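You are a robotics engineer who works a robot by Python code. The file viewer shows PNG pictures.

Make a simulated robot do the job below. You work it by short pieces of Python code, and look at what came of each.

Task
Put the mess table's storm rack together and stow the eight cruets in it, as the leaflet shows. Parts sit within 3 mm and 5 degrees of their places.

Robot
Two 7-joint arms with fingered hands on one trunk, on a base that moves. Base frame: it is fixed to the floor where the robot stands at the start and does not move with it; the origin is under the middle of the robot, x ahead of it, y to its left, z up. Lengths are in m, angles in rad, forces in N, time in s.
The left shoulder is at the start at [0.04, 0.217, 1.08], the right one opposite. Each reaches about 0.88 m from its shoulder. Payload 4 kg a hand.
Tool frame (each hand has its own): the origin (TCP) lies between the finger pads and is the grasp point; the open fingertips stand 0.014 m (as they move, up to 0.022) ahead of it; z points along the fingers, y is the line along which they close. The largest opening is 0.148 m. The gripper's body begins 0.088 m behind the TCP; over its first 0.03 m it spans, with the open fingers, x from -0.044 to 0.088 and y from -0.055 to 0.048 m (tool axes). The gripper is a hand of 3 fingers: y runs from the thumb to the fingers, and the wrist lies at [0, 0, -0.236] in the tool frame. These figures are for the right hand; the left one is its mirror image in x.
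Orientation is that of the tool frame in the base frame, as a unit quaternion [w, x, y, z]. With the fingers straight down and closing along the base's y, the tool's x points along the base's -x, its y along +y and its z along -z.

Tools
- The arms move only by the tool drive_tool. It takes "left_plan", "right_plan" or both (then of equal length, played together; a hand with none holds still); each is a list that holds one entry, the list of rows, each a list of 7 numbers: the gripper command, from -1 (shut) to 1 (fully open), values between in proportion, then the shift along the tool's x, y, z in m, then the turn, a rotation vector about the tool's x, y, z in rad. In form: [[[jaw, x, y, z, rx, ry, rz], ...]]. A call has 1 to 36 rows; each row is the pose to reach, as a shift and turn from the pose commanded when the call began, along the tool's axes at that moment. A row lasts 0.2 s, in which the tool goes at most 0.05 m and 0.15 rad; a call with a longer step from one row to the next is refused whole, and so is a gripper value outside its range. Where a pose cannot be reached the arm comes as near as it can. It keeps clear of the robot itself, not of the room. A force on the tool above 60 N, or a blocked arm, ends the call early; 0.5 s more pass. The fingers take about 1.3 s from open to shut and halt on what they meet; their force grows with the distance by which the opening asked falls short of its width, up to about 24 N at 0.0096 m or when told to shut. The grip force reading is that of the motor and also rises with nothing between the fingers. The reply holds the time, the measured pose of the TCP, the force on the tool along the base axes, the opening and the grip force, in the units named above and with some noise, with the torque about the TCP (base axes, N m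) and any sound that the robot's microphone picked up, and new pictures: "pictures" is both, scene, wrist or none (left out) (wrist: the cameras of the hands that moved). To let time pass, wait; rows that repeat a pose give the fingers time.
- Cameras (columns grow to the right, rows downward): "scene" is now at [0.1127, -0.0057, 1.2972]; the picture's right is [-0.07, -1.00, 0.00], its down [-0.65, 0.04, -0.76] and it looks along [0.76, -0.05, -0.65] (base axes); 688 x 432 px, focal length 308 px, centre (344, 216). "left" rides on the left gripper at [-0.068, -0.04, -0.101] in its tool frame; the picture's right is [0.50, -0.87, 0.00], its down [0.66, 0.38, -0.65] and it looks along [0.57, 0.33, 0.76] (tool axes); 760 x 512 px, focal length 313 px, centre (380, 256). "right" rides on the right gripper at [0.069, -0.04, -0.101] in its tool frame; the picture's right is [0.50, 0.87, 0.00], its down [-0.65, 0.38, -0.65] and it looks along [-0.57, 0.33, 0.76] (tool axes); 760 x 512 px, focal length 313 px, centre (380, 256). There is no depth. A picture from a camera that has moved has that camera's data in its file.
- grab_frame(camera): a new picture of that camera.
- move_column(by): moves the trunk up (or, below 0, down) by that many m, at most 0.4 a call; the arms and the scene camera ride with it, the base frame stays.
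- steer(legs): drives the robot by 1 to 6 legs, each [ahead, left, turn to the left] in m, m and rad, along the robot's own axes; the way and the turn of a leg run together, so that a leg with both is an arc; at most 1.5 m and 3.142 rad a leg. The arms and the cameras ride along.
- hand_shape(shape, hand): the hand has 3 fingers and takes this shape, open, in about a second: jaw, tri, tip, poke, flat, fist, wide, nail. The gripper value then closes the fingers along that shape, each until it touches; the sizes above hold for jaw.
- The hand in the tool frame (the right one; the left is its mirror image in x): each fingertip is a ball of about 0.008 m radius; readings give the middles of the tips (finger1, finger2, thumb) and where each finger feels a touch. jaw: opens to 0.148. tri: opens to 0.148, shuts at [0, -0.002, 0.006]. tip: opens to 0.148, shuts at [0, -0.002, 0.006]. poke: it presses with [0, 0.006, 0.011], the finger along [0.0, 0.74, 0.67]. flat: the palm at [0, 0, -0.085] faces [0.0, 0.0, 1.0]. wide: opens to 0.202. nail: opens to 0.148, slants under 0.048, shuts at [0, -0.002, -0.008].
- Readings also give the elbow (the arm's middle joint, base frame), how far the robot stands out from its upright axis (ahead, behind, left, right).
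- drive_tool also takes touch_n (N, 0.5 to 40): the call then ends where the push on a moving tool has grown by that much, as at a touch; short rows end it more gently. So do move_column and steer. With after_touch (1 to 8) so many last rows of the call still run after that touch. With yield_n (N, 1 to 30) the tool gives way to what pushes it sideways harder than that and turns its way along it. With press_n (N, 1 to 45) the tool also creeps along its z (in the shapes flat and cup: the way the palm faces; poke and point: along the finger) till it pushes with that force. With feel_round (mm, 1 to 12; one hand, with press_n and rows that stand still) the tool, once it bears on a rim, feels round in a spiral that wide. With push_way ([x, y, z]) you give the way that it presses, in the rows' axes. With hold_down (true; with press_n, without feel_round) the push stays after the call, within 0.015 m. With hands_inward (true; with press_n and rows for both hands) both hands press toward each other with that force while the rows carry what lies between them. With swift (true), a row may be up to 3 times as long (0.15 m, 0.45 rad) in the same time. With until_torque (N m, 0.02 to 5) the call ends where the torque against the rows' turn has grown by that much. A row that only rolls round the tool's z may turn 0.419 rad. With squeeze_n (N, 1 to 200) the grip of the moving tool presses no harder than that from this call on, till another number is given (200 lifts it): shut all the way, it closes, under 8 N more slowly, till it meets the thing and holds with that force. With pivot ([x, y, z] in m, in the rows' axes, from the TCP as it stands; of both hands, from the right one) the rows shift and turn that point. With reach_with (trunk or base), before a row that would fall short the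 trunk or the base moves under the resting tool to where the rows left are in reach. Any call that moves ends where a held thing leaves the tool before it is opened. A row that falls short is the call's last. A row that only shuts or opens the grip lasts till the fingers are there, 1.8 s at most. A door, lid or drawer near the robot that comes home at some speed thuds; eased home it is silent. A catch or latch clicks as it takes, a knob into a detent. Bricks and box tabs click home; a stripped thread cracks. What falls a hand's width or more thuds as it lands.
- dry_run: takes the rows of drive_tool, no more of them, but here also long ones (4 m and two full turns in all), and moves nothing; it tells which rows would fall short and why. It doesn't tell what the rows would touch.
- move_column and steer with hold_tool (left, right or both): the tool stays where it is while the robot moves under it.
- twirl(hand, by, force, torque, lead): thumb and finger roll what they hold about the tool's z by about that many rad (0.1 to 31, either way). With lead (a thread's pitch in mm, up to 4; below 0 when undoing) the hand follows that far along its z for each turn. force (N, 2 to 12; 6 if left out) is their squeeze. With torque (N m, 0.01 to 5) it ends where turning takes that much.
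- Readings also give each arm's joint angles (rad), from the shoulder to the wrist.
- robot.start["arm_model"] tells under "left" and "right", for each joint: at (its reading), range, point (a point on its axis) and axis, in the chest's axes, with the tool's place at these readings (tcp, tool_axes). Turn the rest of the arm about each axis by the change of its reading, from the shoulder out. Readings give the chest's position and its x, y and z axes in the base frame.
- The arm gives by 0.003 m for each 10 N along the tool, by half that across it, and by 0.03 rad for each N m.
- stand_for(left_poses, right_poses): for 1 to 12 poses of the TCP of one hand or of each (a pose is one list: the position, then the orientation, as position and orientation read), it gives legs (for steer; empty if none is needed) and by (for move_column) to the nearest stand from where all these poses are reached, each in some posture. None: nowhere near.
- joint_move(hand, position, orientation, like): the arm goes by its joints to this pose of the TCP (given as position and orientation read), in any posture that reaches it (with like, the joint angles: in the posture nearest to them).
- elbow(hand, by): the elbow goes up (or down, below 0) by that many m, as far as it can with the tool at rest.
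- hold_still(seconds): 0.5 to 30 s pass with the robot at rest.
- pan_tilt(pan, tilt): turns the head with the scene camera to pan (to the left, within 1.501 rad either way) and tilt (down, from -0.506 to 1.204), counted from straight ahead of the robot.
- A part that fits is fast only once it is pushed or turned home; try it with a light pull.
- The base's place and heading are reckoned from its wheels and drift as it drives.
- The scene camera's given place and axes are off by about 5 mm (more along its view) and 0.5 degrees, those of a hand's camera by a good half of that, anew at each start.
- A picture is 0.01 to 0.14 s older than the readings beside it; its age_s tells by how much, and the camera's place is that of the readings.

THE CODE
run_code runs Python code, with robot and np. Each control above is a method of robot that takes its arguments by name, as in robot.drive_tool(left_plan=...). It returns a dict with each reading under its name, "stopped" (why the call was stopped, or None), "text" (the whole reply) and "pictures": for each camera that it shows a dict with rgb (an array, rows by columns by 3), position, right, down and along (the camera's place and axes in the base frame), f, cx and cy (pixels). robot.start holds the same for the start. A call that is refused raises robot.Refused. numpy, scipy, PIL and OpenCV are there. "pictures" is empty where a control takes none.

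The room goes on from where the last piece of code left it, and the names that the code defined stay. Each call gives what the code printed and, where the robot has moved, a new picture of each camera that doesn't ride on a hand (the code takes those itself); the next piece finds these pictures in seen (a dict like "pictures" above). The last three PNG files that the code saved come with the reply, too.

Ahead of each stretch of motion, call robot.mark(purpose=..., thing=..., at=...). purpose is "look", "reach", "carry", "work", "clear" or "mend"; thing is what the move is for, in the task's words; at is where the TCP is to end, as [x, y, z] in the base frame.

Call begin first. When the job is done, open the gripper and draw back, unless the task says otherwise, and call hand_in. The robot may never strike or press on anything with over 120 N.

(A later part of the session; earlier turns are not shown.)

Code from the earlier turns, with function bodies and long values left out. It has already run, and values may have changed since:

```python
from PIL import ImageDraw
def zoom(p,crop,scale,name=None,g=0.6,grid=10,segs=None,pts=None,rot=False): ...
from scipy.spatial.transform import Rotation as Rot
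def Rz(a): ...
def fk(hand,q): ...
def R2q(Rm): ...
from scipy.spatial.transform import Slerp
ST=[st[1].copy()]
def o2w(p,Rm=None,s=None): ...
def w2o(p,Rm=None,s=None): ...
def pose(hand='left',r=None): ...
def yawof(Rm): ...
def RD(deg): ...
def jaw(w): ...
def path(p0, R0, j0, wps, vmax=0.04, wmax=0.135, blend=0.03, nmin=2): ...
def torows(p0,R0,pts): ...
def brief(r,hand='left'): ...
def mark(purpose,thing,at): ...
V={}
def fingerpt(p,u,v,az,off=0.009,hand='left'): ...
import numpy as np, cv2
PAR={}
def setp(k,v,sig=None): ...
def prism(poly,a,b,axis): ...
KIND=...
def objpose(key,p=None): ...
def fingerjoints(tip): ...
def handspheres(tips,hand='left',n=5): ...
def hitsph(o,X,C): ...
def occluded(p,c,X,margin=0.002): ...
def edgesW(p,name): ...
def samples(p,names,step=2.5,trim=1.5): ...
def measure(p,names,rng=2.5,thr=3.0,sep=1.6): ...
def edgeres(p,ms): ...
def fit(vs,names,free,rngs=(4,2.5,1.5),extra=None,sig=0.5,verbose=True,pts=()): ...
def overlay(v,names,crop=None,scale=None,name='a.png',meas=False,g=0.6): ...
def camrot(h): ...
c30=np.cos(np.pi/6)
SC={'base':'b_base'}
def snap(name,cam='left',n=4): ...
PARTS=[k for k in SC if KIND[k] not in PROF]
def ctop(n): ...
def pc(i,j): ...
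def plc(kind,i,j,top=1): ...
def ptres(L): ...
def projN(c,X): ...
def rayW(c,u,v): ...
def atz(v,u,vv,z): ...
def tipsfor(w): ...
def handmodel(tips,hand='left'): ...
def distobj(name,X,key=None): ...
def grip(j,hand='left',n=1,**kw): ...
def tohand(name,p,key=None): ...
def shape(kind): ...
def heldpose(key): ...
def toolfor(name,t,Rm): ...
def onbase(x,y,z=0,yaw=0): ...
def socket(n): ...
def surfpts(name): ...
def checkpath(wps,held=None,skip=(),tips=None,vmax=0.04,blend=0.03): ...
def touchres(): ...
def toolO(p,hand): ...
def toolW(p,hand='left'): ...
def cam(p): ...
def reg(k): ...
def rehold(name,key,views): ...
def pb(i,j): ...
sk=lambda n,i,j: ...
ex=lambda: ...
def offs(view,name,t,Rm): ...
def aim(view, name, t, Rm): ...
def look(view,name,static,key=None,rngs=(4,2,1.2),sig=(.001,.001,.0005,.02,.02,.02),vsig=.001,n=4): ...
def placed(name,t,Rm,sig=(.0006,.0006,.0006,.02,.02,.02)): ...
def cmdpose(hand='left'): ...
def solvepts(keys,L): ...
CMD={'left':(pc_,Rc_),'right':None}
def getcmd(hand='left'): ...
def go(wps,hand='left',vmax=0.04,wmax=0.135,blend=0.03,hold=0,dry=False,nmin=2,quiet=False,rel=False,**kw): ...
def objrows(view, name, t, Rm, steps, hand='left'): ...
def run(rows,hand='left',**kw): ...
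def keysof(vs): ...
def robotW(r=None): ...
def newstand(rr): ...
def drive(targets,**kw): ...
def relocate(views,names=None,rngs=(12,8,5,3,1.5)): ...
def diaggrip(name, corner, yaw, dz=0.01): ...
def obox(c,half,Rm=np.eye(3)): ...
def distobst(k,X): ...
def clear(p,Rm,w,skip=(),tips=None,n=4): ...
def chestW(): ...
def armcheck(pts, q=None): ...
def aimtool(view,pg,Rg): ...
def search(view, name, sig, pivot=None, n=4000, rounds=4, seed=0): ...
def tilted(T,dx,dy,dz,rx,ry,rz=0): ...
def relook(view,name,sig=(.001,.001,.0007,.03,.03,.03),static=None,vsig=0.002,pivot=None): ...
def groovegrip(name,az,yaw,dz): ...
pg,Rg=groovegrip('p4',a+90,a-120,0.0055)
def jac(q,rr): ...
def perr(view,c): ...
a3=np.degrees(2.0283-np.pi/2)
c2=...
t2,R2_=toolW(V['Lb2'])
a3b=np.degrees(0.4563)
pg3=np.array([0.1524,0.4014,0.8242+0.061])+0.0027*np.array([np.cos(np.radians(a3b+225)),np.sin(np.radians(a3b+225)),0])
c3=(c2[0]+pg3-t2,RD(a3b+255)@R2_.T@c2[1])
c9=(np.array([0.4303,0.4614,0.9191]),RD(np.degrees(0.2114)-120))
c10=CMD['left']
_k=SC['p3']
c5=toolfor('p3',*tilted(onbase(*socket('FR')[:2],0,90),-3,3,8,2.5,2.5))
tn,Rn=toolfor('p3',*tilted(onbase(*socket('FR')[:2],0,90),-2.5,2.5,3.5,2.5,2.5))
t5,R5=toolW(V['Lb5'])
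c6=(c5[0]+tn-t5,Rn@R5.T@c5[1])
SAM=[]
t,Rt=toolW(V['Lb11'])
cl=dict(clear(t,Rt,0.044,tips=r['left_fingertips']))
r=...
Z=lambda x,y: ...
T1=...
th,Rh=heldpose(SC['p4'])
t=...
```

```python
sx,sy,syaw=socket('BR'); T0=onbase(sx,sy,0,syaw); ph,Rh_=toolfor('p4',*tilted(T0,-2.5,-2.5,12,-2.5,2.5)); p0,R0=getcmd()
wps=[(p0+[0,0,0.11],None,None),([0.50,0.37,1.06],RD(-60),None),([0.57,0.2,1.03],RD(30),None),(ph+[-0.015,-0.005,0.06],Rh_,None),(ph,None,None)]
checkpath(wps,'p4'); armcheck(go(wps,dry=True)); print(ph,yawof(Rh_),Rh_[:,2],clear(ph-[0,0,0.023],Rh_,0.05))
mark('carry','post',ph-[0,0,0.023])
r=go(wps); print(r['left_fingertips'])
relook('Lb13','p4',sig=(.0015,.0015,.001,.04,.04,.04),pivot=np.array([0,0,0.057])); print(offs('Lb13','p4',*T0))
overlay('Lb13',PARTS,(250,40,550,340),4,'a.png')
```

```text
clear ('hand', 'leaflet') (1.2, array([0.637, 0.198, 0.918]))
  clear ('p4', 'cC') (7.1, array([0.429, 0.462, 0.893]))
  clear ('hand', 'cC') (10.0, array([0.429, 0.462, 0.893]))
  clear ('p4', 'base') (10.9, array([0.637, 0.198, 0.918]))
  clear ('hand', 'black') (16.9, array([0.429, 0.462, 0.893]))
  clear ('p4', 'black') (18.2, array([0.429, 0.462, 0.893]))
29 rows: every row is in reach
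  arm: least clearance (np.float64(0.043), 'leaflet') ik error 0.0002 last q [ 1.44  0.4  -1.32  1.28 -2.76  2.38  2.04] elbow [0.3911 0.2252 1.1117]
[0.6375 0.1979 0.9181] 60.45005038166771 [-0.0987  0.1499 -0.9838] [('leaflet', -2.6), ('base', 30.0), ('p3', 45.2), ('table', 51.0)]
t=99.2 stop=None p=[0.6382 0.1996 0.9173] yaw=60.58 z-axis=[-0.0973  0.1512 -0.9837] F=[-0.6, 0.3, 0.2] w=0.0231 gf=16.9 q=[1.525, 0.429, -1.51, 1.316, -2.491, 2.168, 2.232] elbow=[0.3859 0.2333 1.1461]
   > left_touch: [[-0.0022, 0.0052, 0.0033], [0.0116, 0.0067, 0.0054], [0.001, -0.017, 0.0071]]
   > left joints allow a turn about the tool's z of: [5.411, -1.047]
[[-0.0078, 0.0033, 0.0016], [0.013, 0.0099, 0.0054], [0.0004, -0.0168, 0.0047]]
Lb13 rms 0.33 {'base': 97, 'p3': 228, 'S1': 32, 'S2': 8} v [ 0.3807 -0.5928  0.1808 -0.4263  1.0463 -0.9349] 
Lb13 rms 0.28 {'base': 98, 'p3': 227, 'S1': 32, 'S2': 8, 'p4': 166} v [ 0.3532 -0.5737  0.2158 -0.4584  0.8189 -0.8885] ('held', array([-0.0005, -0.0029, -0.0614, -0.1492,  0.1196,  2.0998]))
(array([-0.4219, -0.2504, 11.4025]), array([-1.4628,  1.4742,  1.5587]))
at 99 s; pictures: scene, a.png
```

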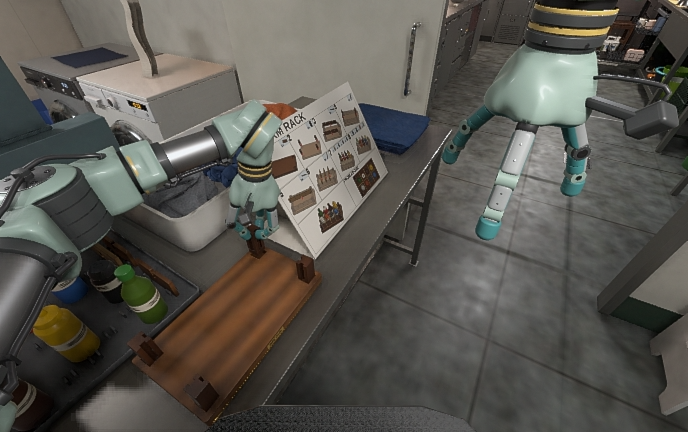

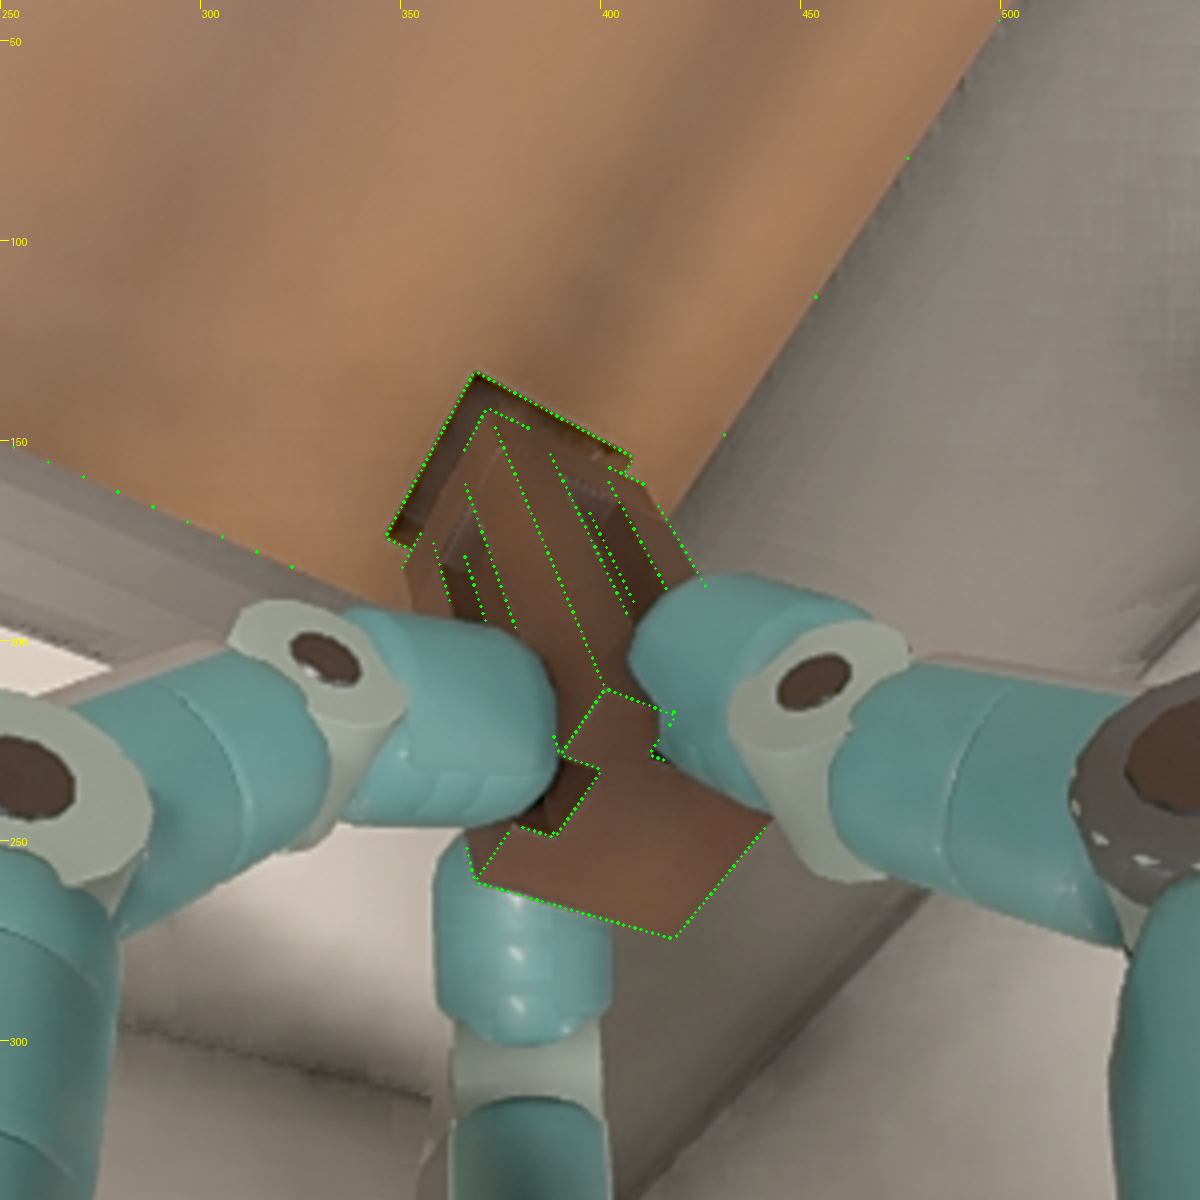

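```python
snap('Sb13','scene'); snap('Rb13','right')
def drawhand(v,crop,scale,name):
    p=V[v]; c=cam(p); t,Rt=toolW(V['Lb13']); C=handmodel(r['left_fingertips']); X=C[:,:3]@Rt.T+t; q,z=projN(c,X)
    im=zoom(p,crop,scale); d=ImageDraw.Draw(im)
    for (u,w),zz,rad in zip(q,z,C[:,3]):
        rr_=rad/zz*c['f']*scale; u=(u-crop[0])*scale; w=(w-crop[1])*scale; d.ellipse([u-rr_,w-rr_,u+rr_,w+rr_],outline=(255,0,0))
    e=projN(c,np.linspace([0.698,0.096,0.822],[0.698,0.2405,1.0806],40))[0]
    for u,w in e: u=(u-crop[0])*scale; w=(w-crop[1])*scale; d.ellipse([u-2,w-2,u+2,w+2],fill=(0,255,0))
    im.save(name)
drawhand('Sb13',(190,100,340,280),6,'a.png'); zoom(V['Rb13'],(400,220,620,480),4,'b.png'); drawhand('Rb13',(400,220,620,480),4,'c.png')
```

```text
at 99 s; pictures: a.png, b.png, c.png
```

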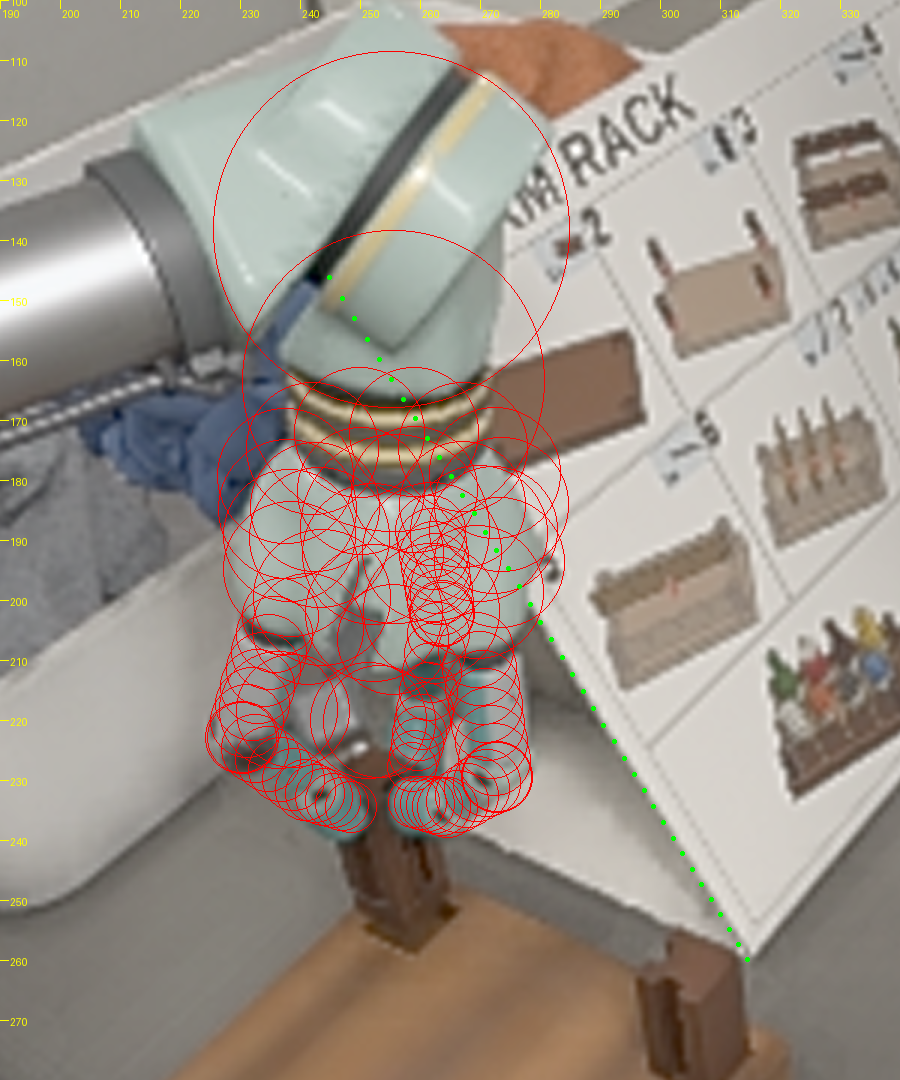

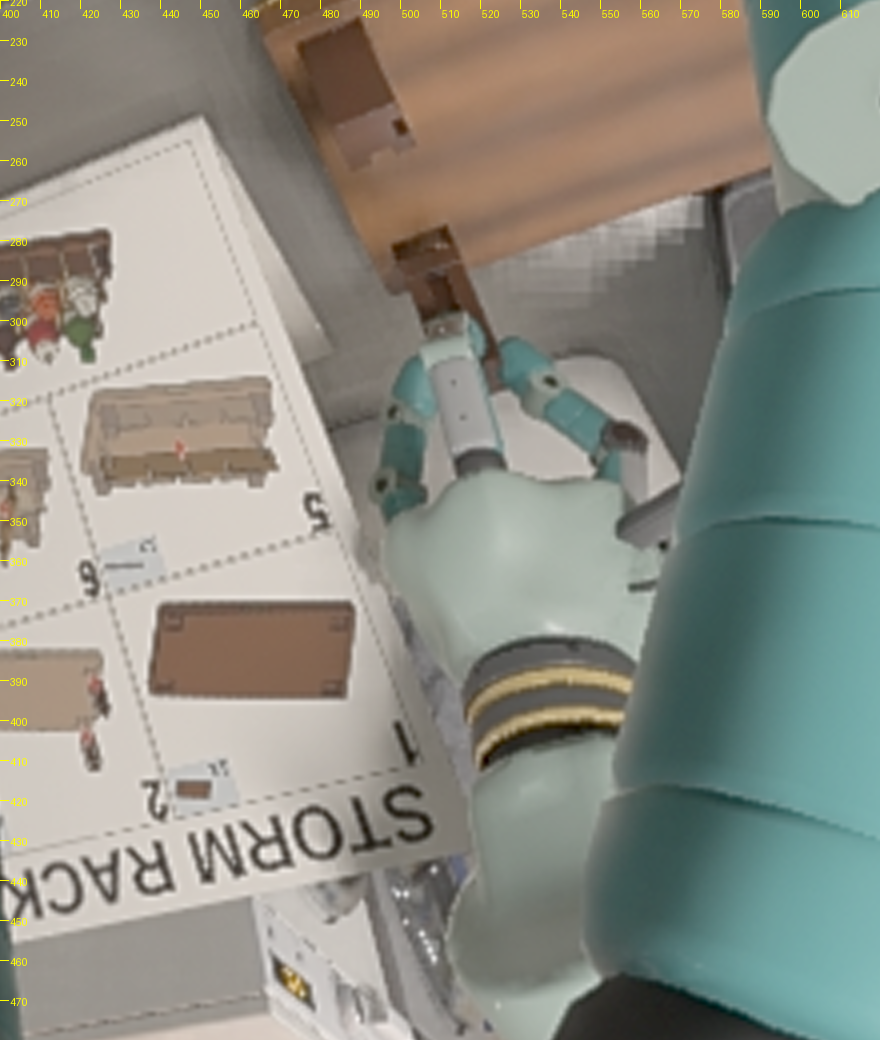

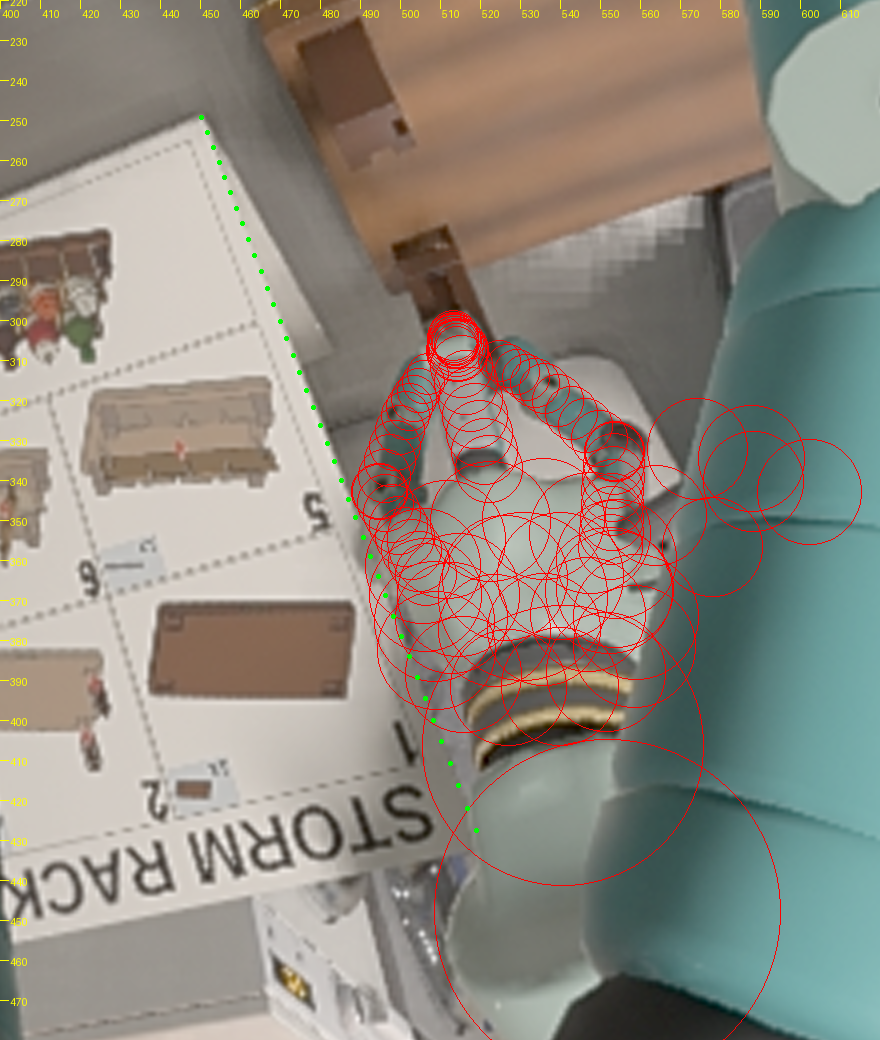

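```python
def handmodel(tips,hand='left'):
    C=[handspheres(tips,n=6)]; sx_=-1 if hand=='left' else 1
    C.append([[rr*np.cos(a),rr*np.sin(a),z,q] for a in np.radians([30,150,270]) for rr,z,q in((0.035,-0.101,0.018),(0.024,-0.122,0.021))])
    C.append([[0.018*np.cos(a),0.018*np.sin(a),-0.105,0.021] for a in np.radians([90,210,330])]+[[0,0,z,0.036] for z in(-0.125,-0.15,-0.175,-0.2)]+[[0,0,-0.236,0.052]])
    C.append([[sx_*(rr*c30-s*0.5),-(rr*0.5+s*c30),z,0.016] for rr,z in((0.086,-0.112),(0.10,-0.125),(0.06,-0.118)) for s in(-0.010,0.010)])
    return np.concatenate(C)
for st_ in ((2,-2,4,-2.5,-2.5),(0,0,-11,-1,-1),(0,0,-11,0,0)):
    pt,Rt=toolfor('p4',*tilted(T0,*st_)); print(clear(pt,Rt,0.044,n=2),clear(pt,Rt,0.044,n=2,tips=r['left_fingertips']))
r=go([(*toolfor('p4',*tilted(T0,2,-2,3.5,-2.5,-2.5)),None)],vmax=0.006,wmax=0.05)
relook('Lb14','p4',pivot=np.array([0,0,0.057])); print(offs('Lb14','p4',*T0))
overlay('Lb14',PARTS,(320,100,470,300),6,'a.png')
```

```text
[('leaflet', 10.6), ('base', 46.2)] [('leaflet', 10.6), ('base', 51.3)]
[('leaflet', 8.5), ('base', 30.2)] [('leaflet', 8.5), ('base', 35.9)]
[('leaflet', 5.5), ('base', 29.6)] [('leaflet', 5.5), ('base', 35.6)]
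t=100.3 stop=None p=[0.6359 0.1986 0.9103] yaw=59.35 z-axis=[-0.0272  0.1334 -0.9907] F=[0.3, 0.2, 0.7] w=0.0231 gf=16.7 q=[1.484, 0.478, -1.456, 1.398, -2.499, 2.108, 2.276] elbow=[0.3688 0.2425 1.1328]
   > left_touch: [[-0.0027, 0.0056, 0.0024], [0.0115, 0.0077, 0.005], [0.0006, -0.0168, 0.0067]]
   > left joints allow a turn about the tool's z of: [5.411, -0.873]
Lb14 rms 0.32 {'base': 96, 'p3': 253} v [ 1.4517 -0.089   0.0671 -0.8446  0.9709 -0.6245] 
Lb14 rms 0.28 {'base': 89, 'p3': 248, 'p4': 176} v [ 1.4546 -0.119   0.0421 -0.7164  0.8358 -0.4422] ('held', array([-0.0005, -0.0029, -0.0614, -0.149 ,  0.1197,  2.1008]))
(array([ 2.6393, -1.9303,  3.9882]), array([-2.5356, -2.269 ,  0.0847]))
at 100 s; pictures: scene, a.png
```

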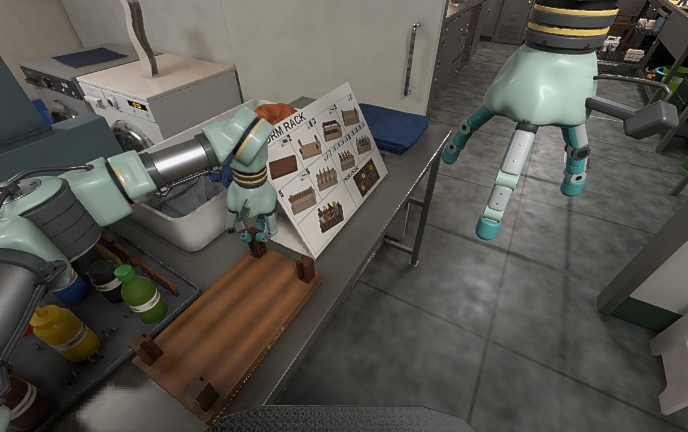

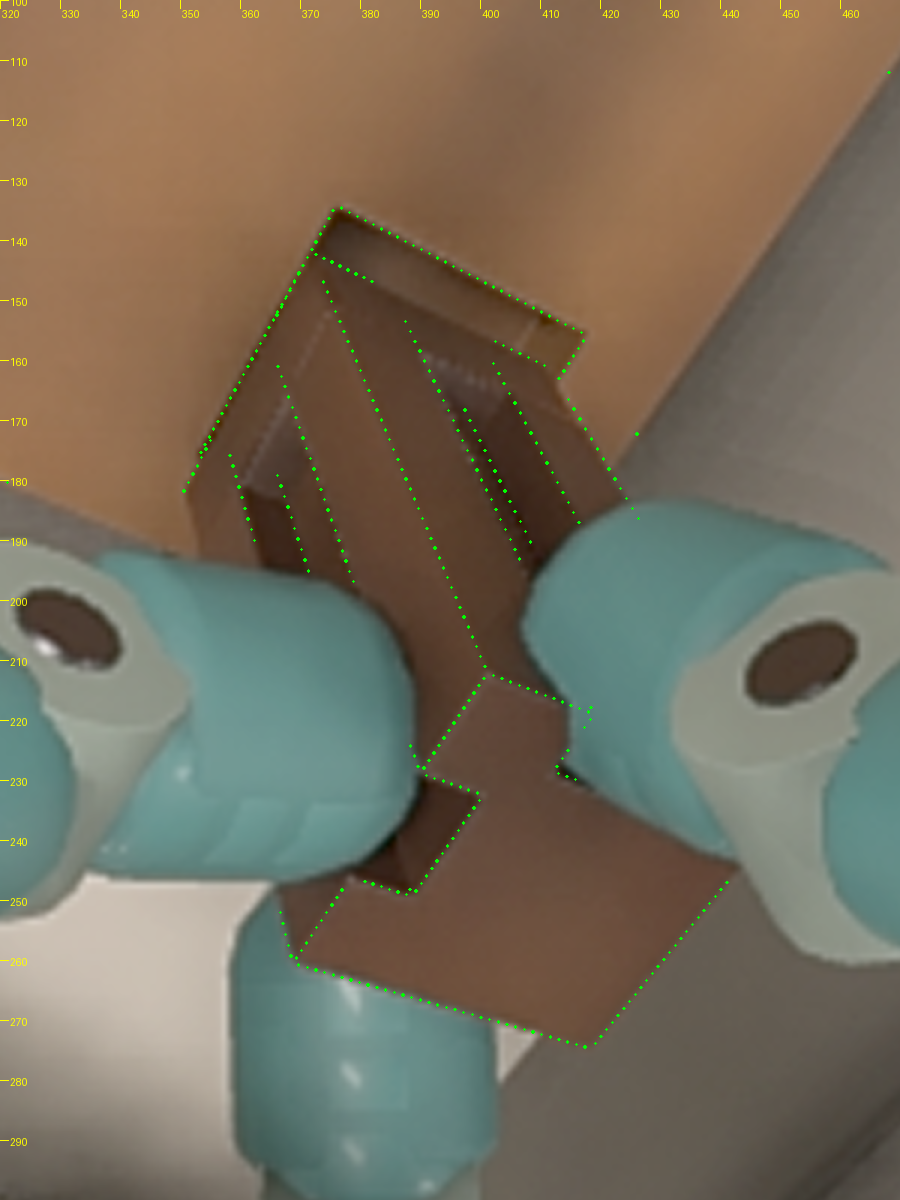

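```python
steps=[(2.4,-1.9,3,-2.5,-2.4,0),(2,-1.9,2,-2.5,-2.5,0)]+[(-d,d,2,-2.5,-2.5,0) for d in(-1.5,-0.9,-0.3,0.3,0.9,1.4,1.4)]+[(-0.9,0.9,2,-1.8,-1.8,0),(-0.4,0.4,2,-1,-1,0)]+[(0,0,2,0,-0.5,0)]*6
rows,way=objrows('Lb14','p4',*T0,steps)
r=run(rows,press_n=3,push_way=way)
relook('Lb15','p4',pivot=np.array([0,0,0.057])); print(offs('Lb15','p4',*T0))
overlay('Lb15',PARTS,(320,100,470,300),6,'a.png')
```

```text
t=104.2 stop=None p=[0.6349 0.1976 0.8958] yaw=58.90 z-axis=[-0.0566  0.1791 -0.9822] F=[-0.4, 0.3, 0.1] w=0.023 gf=16.2 q=[1.475, 0.456, -1.497, 1.393, -2.532, 2.112, 2.29] elbow=[0.3789 0.2377 1.1337]
   > left_mean force: [-0.01, 0.01, -0.31]
   > left_touch: [[-0.0028, 0.0047, 0.0031], [0.0106, 0.0084, 0.0051], [0.0009, -0.0176, 0.0066]]
   > right_mean force: [0.21, 0.02, 0.13]
   > left joints allow a turn about the tool's z of: [5.585, -0.873]
Lb15 rms 0.34 {'base': 101, 'p3': 148, 'S1': 2} v [ 0.9849  0.1518  0.2001  0.8907  0.2966 -0.5648] 
Lb15 rms 0.29 {'base': 101, 'p3': 141, 'S1': 2, 'p4': 157} v [ 0.9677  0.1694  0.1962  0.8444  0.0805 -0.5817] ('held', array([ 0.0002, -0.003 , -0.0617, -0.1466,  0.1115,  2.1058]))
(array([ -0.1738,   0.8373, -10.1534]), array([ 0.5992, -0.7653,  0.1532]))
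at 104 s; pictures: scene, a.png
```

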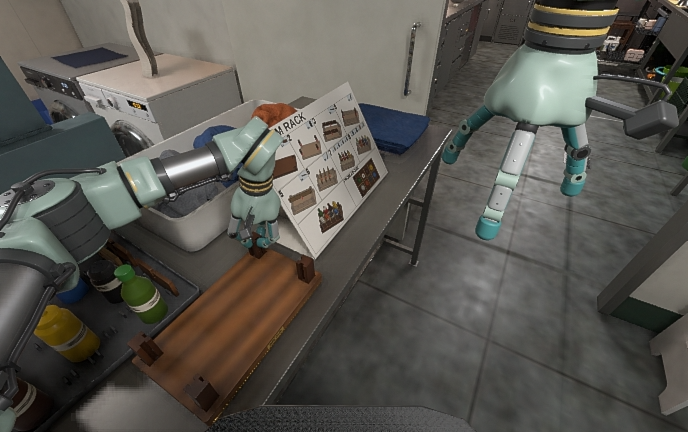

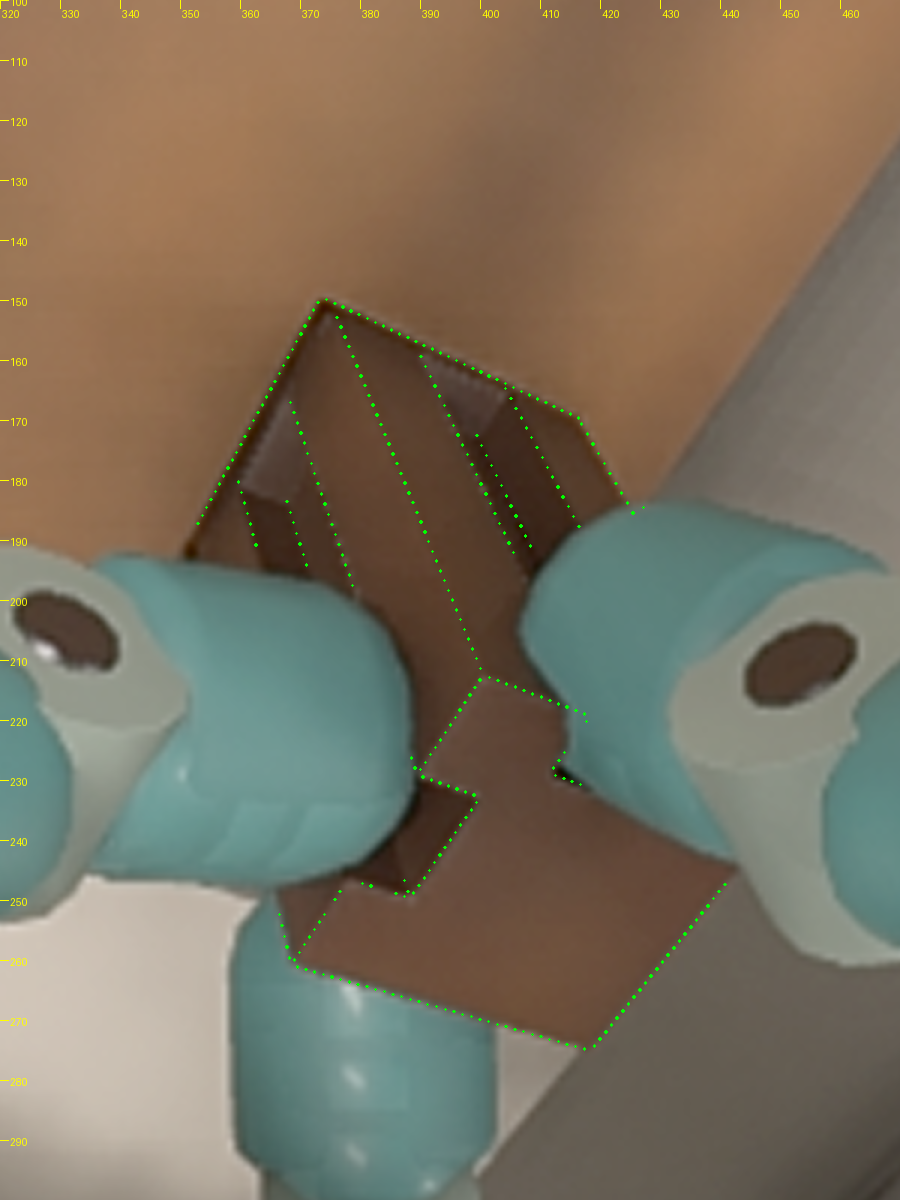

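```python
t,Rt=toolW(V['Lb15']); placed('p4',*onbase(sx,sy,-0.011,syaw)); print(clear(t,Rt,0.056,n=3))
mark('clear','post',t+[-0.02,0,0.07])
r=grip(jaw(0.056))
snap('Lb16'); fit(['Lb16'],['p4','p3','base'],['f_p4','v_Lb16'],rngs=(4,2,1.5),verbose=False); print('p4 seat',offs('Lb16','p4',*onbase(sx,sy,-0.011,syaw)))
def plategrip(name,x0,flip,dz=0.012,lean=0,roll=0):
    # x0: place along the plate; flip: tool x against the plate's x; lean, roll in degrees about the tool's y and x
    t,Rm=objpose(SC[name]); Rg=RD(yawof(Rm)+180*flip)@Rot.from_rotvec(np.radians([roll,lean,0])).as_matrix()
    c=t+Rm@np.array([x0,0,PAR[KIND[name]][1]-dz]); return c+Rg@np.array([0,0.004,-0.006]),Rg
pg,Rg=plategrip('L1',-0.034,1); print(pg,yawof(Rg),clear(pg,Rg,0.046))
p0,R0=getcmd()
wps=[(p0+[-0.004,0,0.035],None,None),(p0+[-0.05,-0.01,0.11],None,None),([0.17,0.35,1.02],Rg,jaw(0.046)),(pg+[0,0,0.07],None,None),(pg+[0,0,0.025],None,None)]
checkpath(wps); armcheck(go(wps,dry=True))
overlay('Lb16',PARTS,(280,60,500,320),4,'a.png')
```

```text
[('leaflet', 8.0), ('p4', 8.8), ('base', 29.5)]
t=105.6 stop=None p=[0.6351 0.1975 0.8956] yaw=58.90 z-axis=[-0.0566  0.1791 -0.9822] F=[0.1, -0.4, 0.6] w=0.0568 gf=0.0 q=[1.475, 0.454, -1.497, 1.391, -2.531, 2.112, 2.29] elbow=[0.3787 0.2379 1.1298]
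   > left_mean force: [0.22, -0.05, -0.26]
   > right_mean force: [-0.08, 0.1, 0.22]
   > left joints allow a turn about the tool's z of: [5.585, -0.873]
   tips [[-0.0305, 0.0171, 0.0061], [0.0317, 0.0179, 0.0063], [0.0001, -0.0366, 0.0063]] torque [-0.01, 0.01, -0.02]
p4 seat (array([ 0.2465, -0.0875,  0.2505]), array([ 0.1911, -0.144 , -0.0567]))
[0.1144 0.3933 0.8651] -90.18407462442312 [('L1', 6.5), ('table', 25.9), ('white', 35.2), ('cB', 39.9)]
  clear ('hand', 'p4') (8.6, array([0.635, 0.198, 0.899]))
  clear ('hand', 'leaflet') (9.0, array([0.635, 0.198, 0.899]))
  clear ('hand', 'L1') (11.2, array([0.114, 0.393, 0.89 ]))
  clear ('hand', 'base') (32.7, array([0.635, 0.198, 0.899]))
  clear ('hand', 'white') (36.5, array([0.114, 0.393, 0.89 ]))
  clear ('hand', 'green') (38.8, array([0.433, 0.247, 1.011]))
29 rows: every row is in reach
  arm: least clearance (np.float64(0.045), 'leaflet') ik error 0.0002 last q [ 2.03  1.93 -1.95  1.84 -2.39  2.04 -1.27] elbow [-0.1007  0.216   1.1051]
at 106 s; pictures: scene, a.png
```

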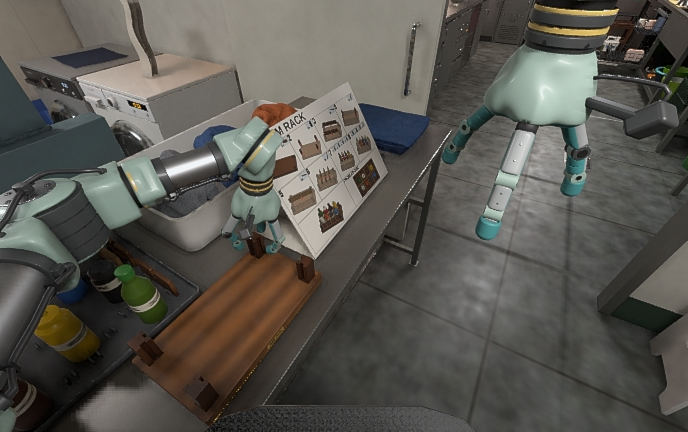

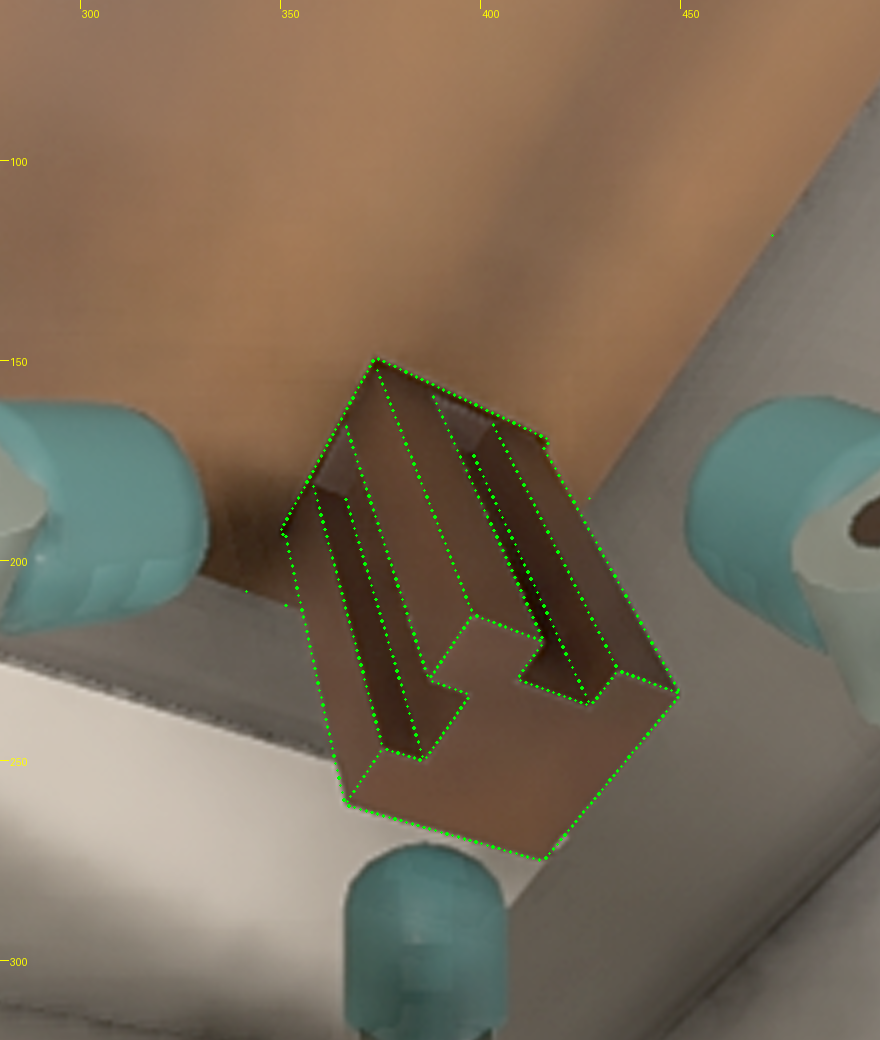

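```python
def path(p0,R0,j0,wps,vmax=0.04,wmax=0.135,blend=0.03,nmin=2):
    # wps: (p,R,jaw[,speed]); None keeps the last; corners are rounded, speed is eased
    Ps=[np.array(p0)];Rs=[R0];Js=[j0];Vs=[]
    for w in wps:
        p,Rm,j=w[:3]; Vs.append(min(vmax,w[3]) if len(w)>3 else vmax)
        Ps.append(Ps[-1] if p is None else np.array(p,float)); Rs.append(Rs[-1] if Rm is None else Rm); Js.append(Js[-1] if j is None else j)
    Ps=np.array(Ps); RR=Rot.from_matrix(Rs)
    cost=[max(np.linalg.norm(Ps[i+1]-Ps[i])/Vs[i],(RR[i].inv()*RR[i+1]).magnitude()/wmax,abs(Js[i+1]-Js[i])/0.3,1e-3) for i in range(len(wps))]
    u=np.r_[0,np.cumsum(cost)]; U=u[-1]; sl=Slerp(u,RR)
    n=max(nmin,int(np.ceil(U+min(1.5,1+U/2))))
    ta=min(n/2,n-U); vv=U/(n-ta)
    def s(t): return vv*t*t/(2*ta) if t<ta else (U-vv*(n-t)**2/(2*ta) if t>n-ta else vv*(t-ta/2))
    out=[]
    for k in range(1,n+1):
        x=min(U,max(0,s(k))); h=min(blend/vmax,x,U-x); xs=np.clip(x+h*np.linspace(-1,1,9),0,U)
        p=np.array([np.interp(xs,u,Ps[:,i]).mean() for i in range(3)])
        out.append((p,sl(xs).mean().as_matrix(),float(np.interp(x,u,Js))))
    return out
wps=[(p0+[-0.004,0,0.035],None,None),(p0+[-0.05,-0.01,0.11],RD(40),None),([0.17,0.35,1.02],Rg,jaw(0.046)),(pg+[0,0,0.07],None,None),(pg+[0,0,0.025],None,None),(pg,None,None,0.007)]
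checkpath(wps); _=go(wps,dry=True,vmax=0.045,wmax=0.145)
mark('reach','long wall',pg)
r=go(wps,vmax=0.045,wmax=0.145)
look('Lc1',None,PARTS,vsig=0.002); t,Rt=toolW(V['Lc1']); print('tool - goal',(t-pg)*1000,np.degrees(Rot.from_matrix(Rt@Rg.T).as_rotvec()),clear(t,Rt,0,tips=r['left_fingertips']))
overlay('Lc1',PARTS,(0,0,760,512),2,'a.png')
```

```text
clear ('hand', 'L1') (6.5, array([0.114, 0.393, 0.878]))
  clear ('hand', 'p4') (8.3, array([0.634, 0.198, 0.908]))
  clear ('hand', 'leaflet') (9.0, array([0.635, 0.198, 0.899]))
  clear ('hand', 'table') (25.9, array([0.114, 0.393, 0.865]))
  clear ('hand', 'base') (32.3, array([0.635, 0.198, 0.899]))
  clear ('hand', 'green') (34.2, array([0.425, 0.25 , 1.011]))
28 rows: every row is in reach
t=112.2 stop=None p=[0.1133 0.3933 0.8659] yaw=-90.20 z-axis=[ 0.0024 -0.0032 -1.    ] F=[0.9, 0.4, 1.1] w=0.0459 gf=0.0 q=[1.862, 1.918, -1.936, 1.845, -2.262, 1.824, -1.147] elbow=[-0.1052  0.2155  1.1252]
   > left joints allow a turn about the tool's z of: [1.92, -4.538]
Lc1 rms 0.35 {'L1': 292, 'cB': 98} v [ 1.1829  0.4865 -0.8236  0.1162  0.0052 -0.751 ] 
tool - goal [ 0.0966  0.4832 -0.019 ] [-0.2391 -0.0278 -0.0215] [('L1', 6.4), ('table', 25.1), ('white', 34.7), ('cB', 40.0)]
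at 112 s; pictures: scene, a.png
```

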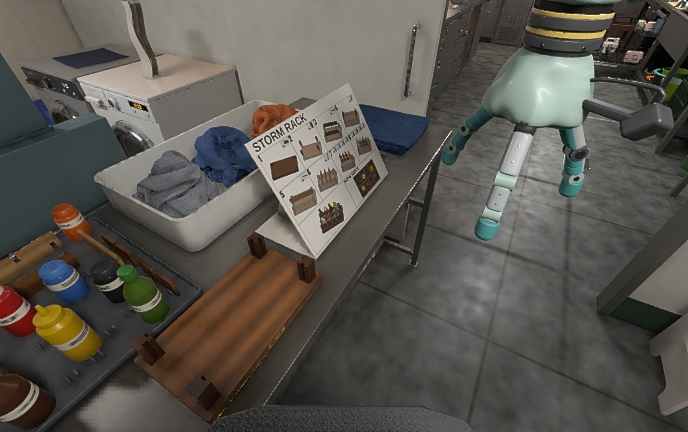

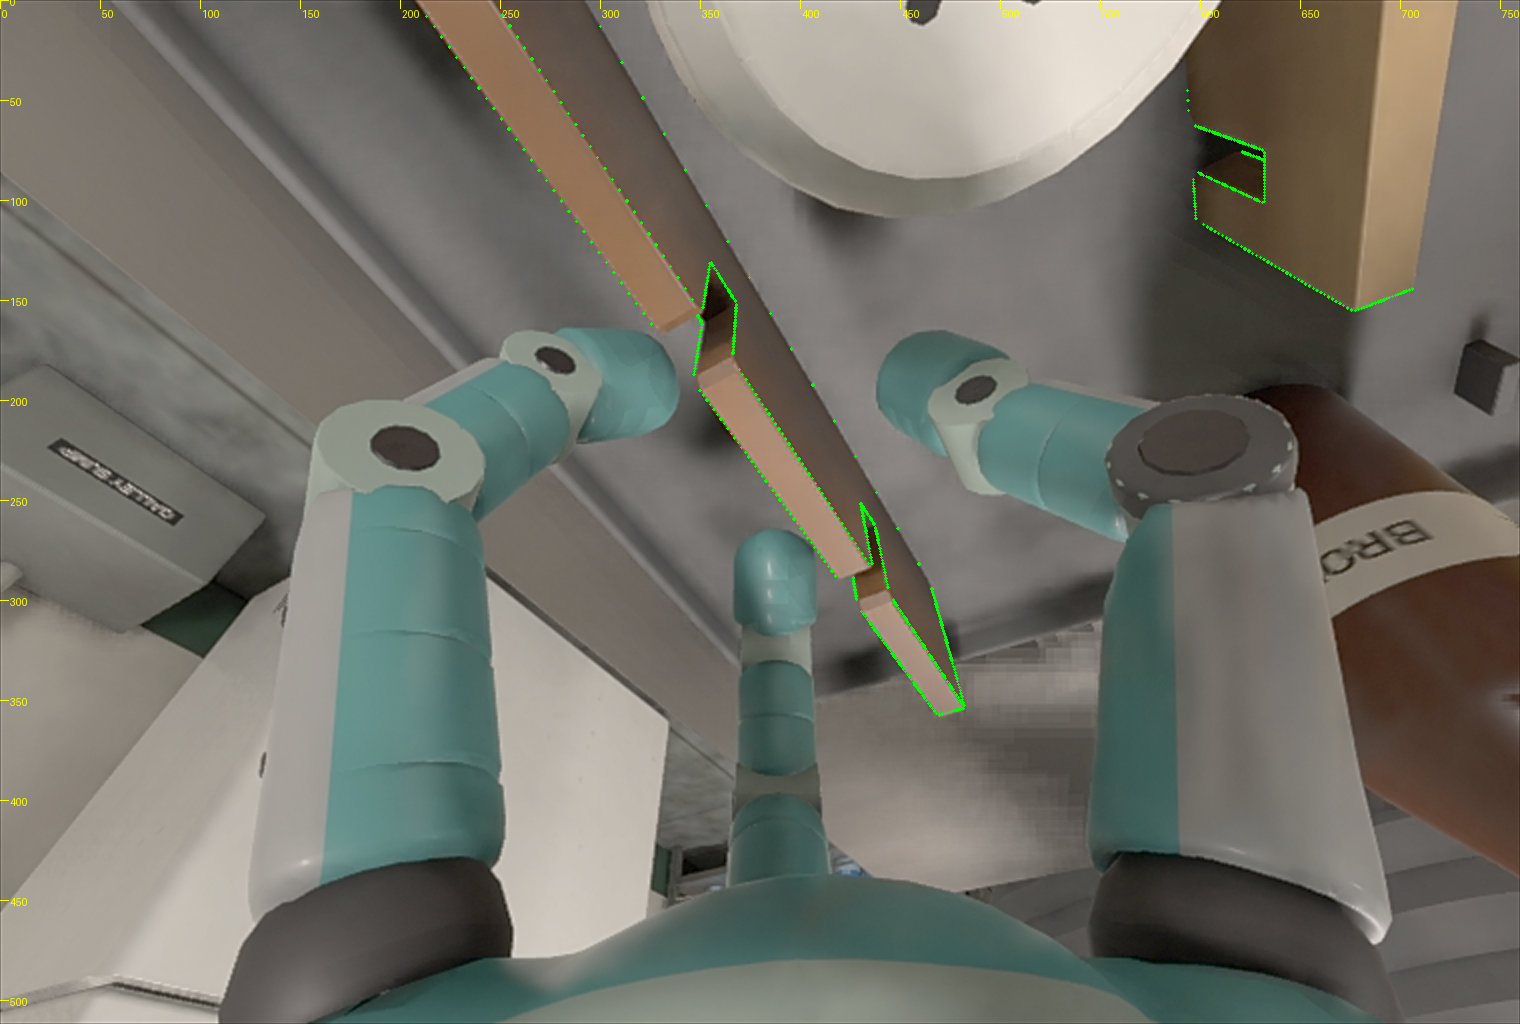

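```python
r=grip(-1,squeeze_n=4)
snap('Lc2'); tohand('L1',V['Lc2']); V['Lc2']['sc']=dict(SC); print(PAR['h_L1'])
relook('Lc2','L1',sig=(.001,.001,.0005,.05,.008,.015),static=['cB'])
overlay('Lc2',PARTS,(200,0,560,380),3,'a.png')
```

```text
t=114.1 stop=None p=[0.1134 0.3934 0.8658] yaw=-90.20 z-axis=[ 0.0021 -0.006  -1.    ] F=[-0.8, -0.3, 0.6] w=0.0083 gf=4.0 q=[1.862, 1.918, -1.936, 1.845, -2.262, 1.826, -1.147] elbow=[-0.1052  0.2155  1.1252]
   > left_mean force: [-0.19, -0.12, 0.02]
   > left_touch: [[-0.0056, -0.0012, 0.0057], [0.0089, -0.0009, 0.006], [0.0, -0.0086, 0.0056]]
   > right_mean force: [0.2, 0.1, 0.14]
   > left joints allow a turn about the tool's z of: [1.92, -4.538]
   tips [[-0.0065, 0.0052, 0.0058], [0.0095, 0.0062, 0.0058], [-0.0003, -0.0162, 0.0056]] torque [0.01, 0.02, 0.02]
[-0.0341  0.0051 -0.0414 -0.0003  0.0055  3.141 ]
Lc2 rms 0.19 {'cB': 96} v [ 1.4779  0.122  -1.2508  0.2966 -0.2836  0.1053] 
Lc2 rms 0.33 {'cB': 95, 'L1': 284} v [ 1.4736  0.1327 -1.2387  0.2703 -0.2672  0.0902] ('held', array([-0.0317,  0.0034, -0.043 , -0.0516, -0.007 ,  3.1445]))
at 114 s; pictures: scene, a.png
```

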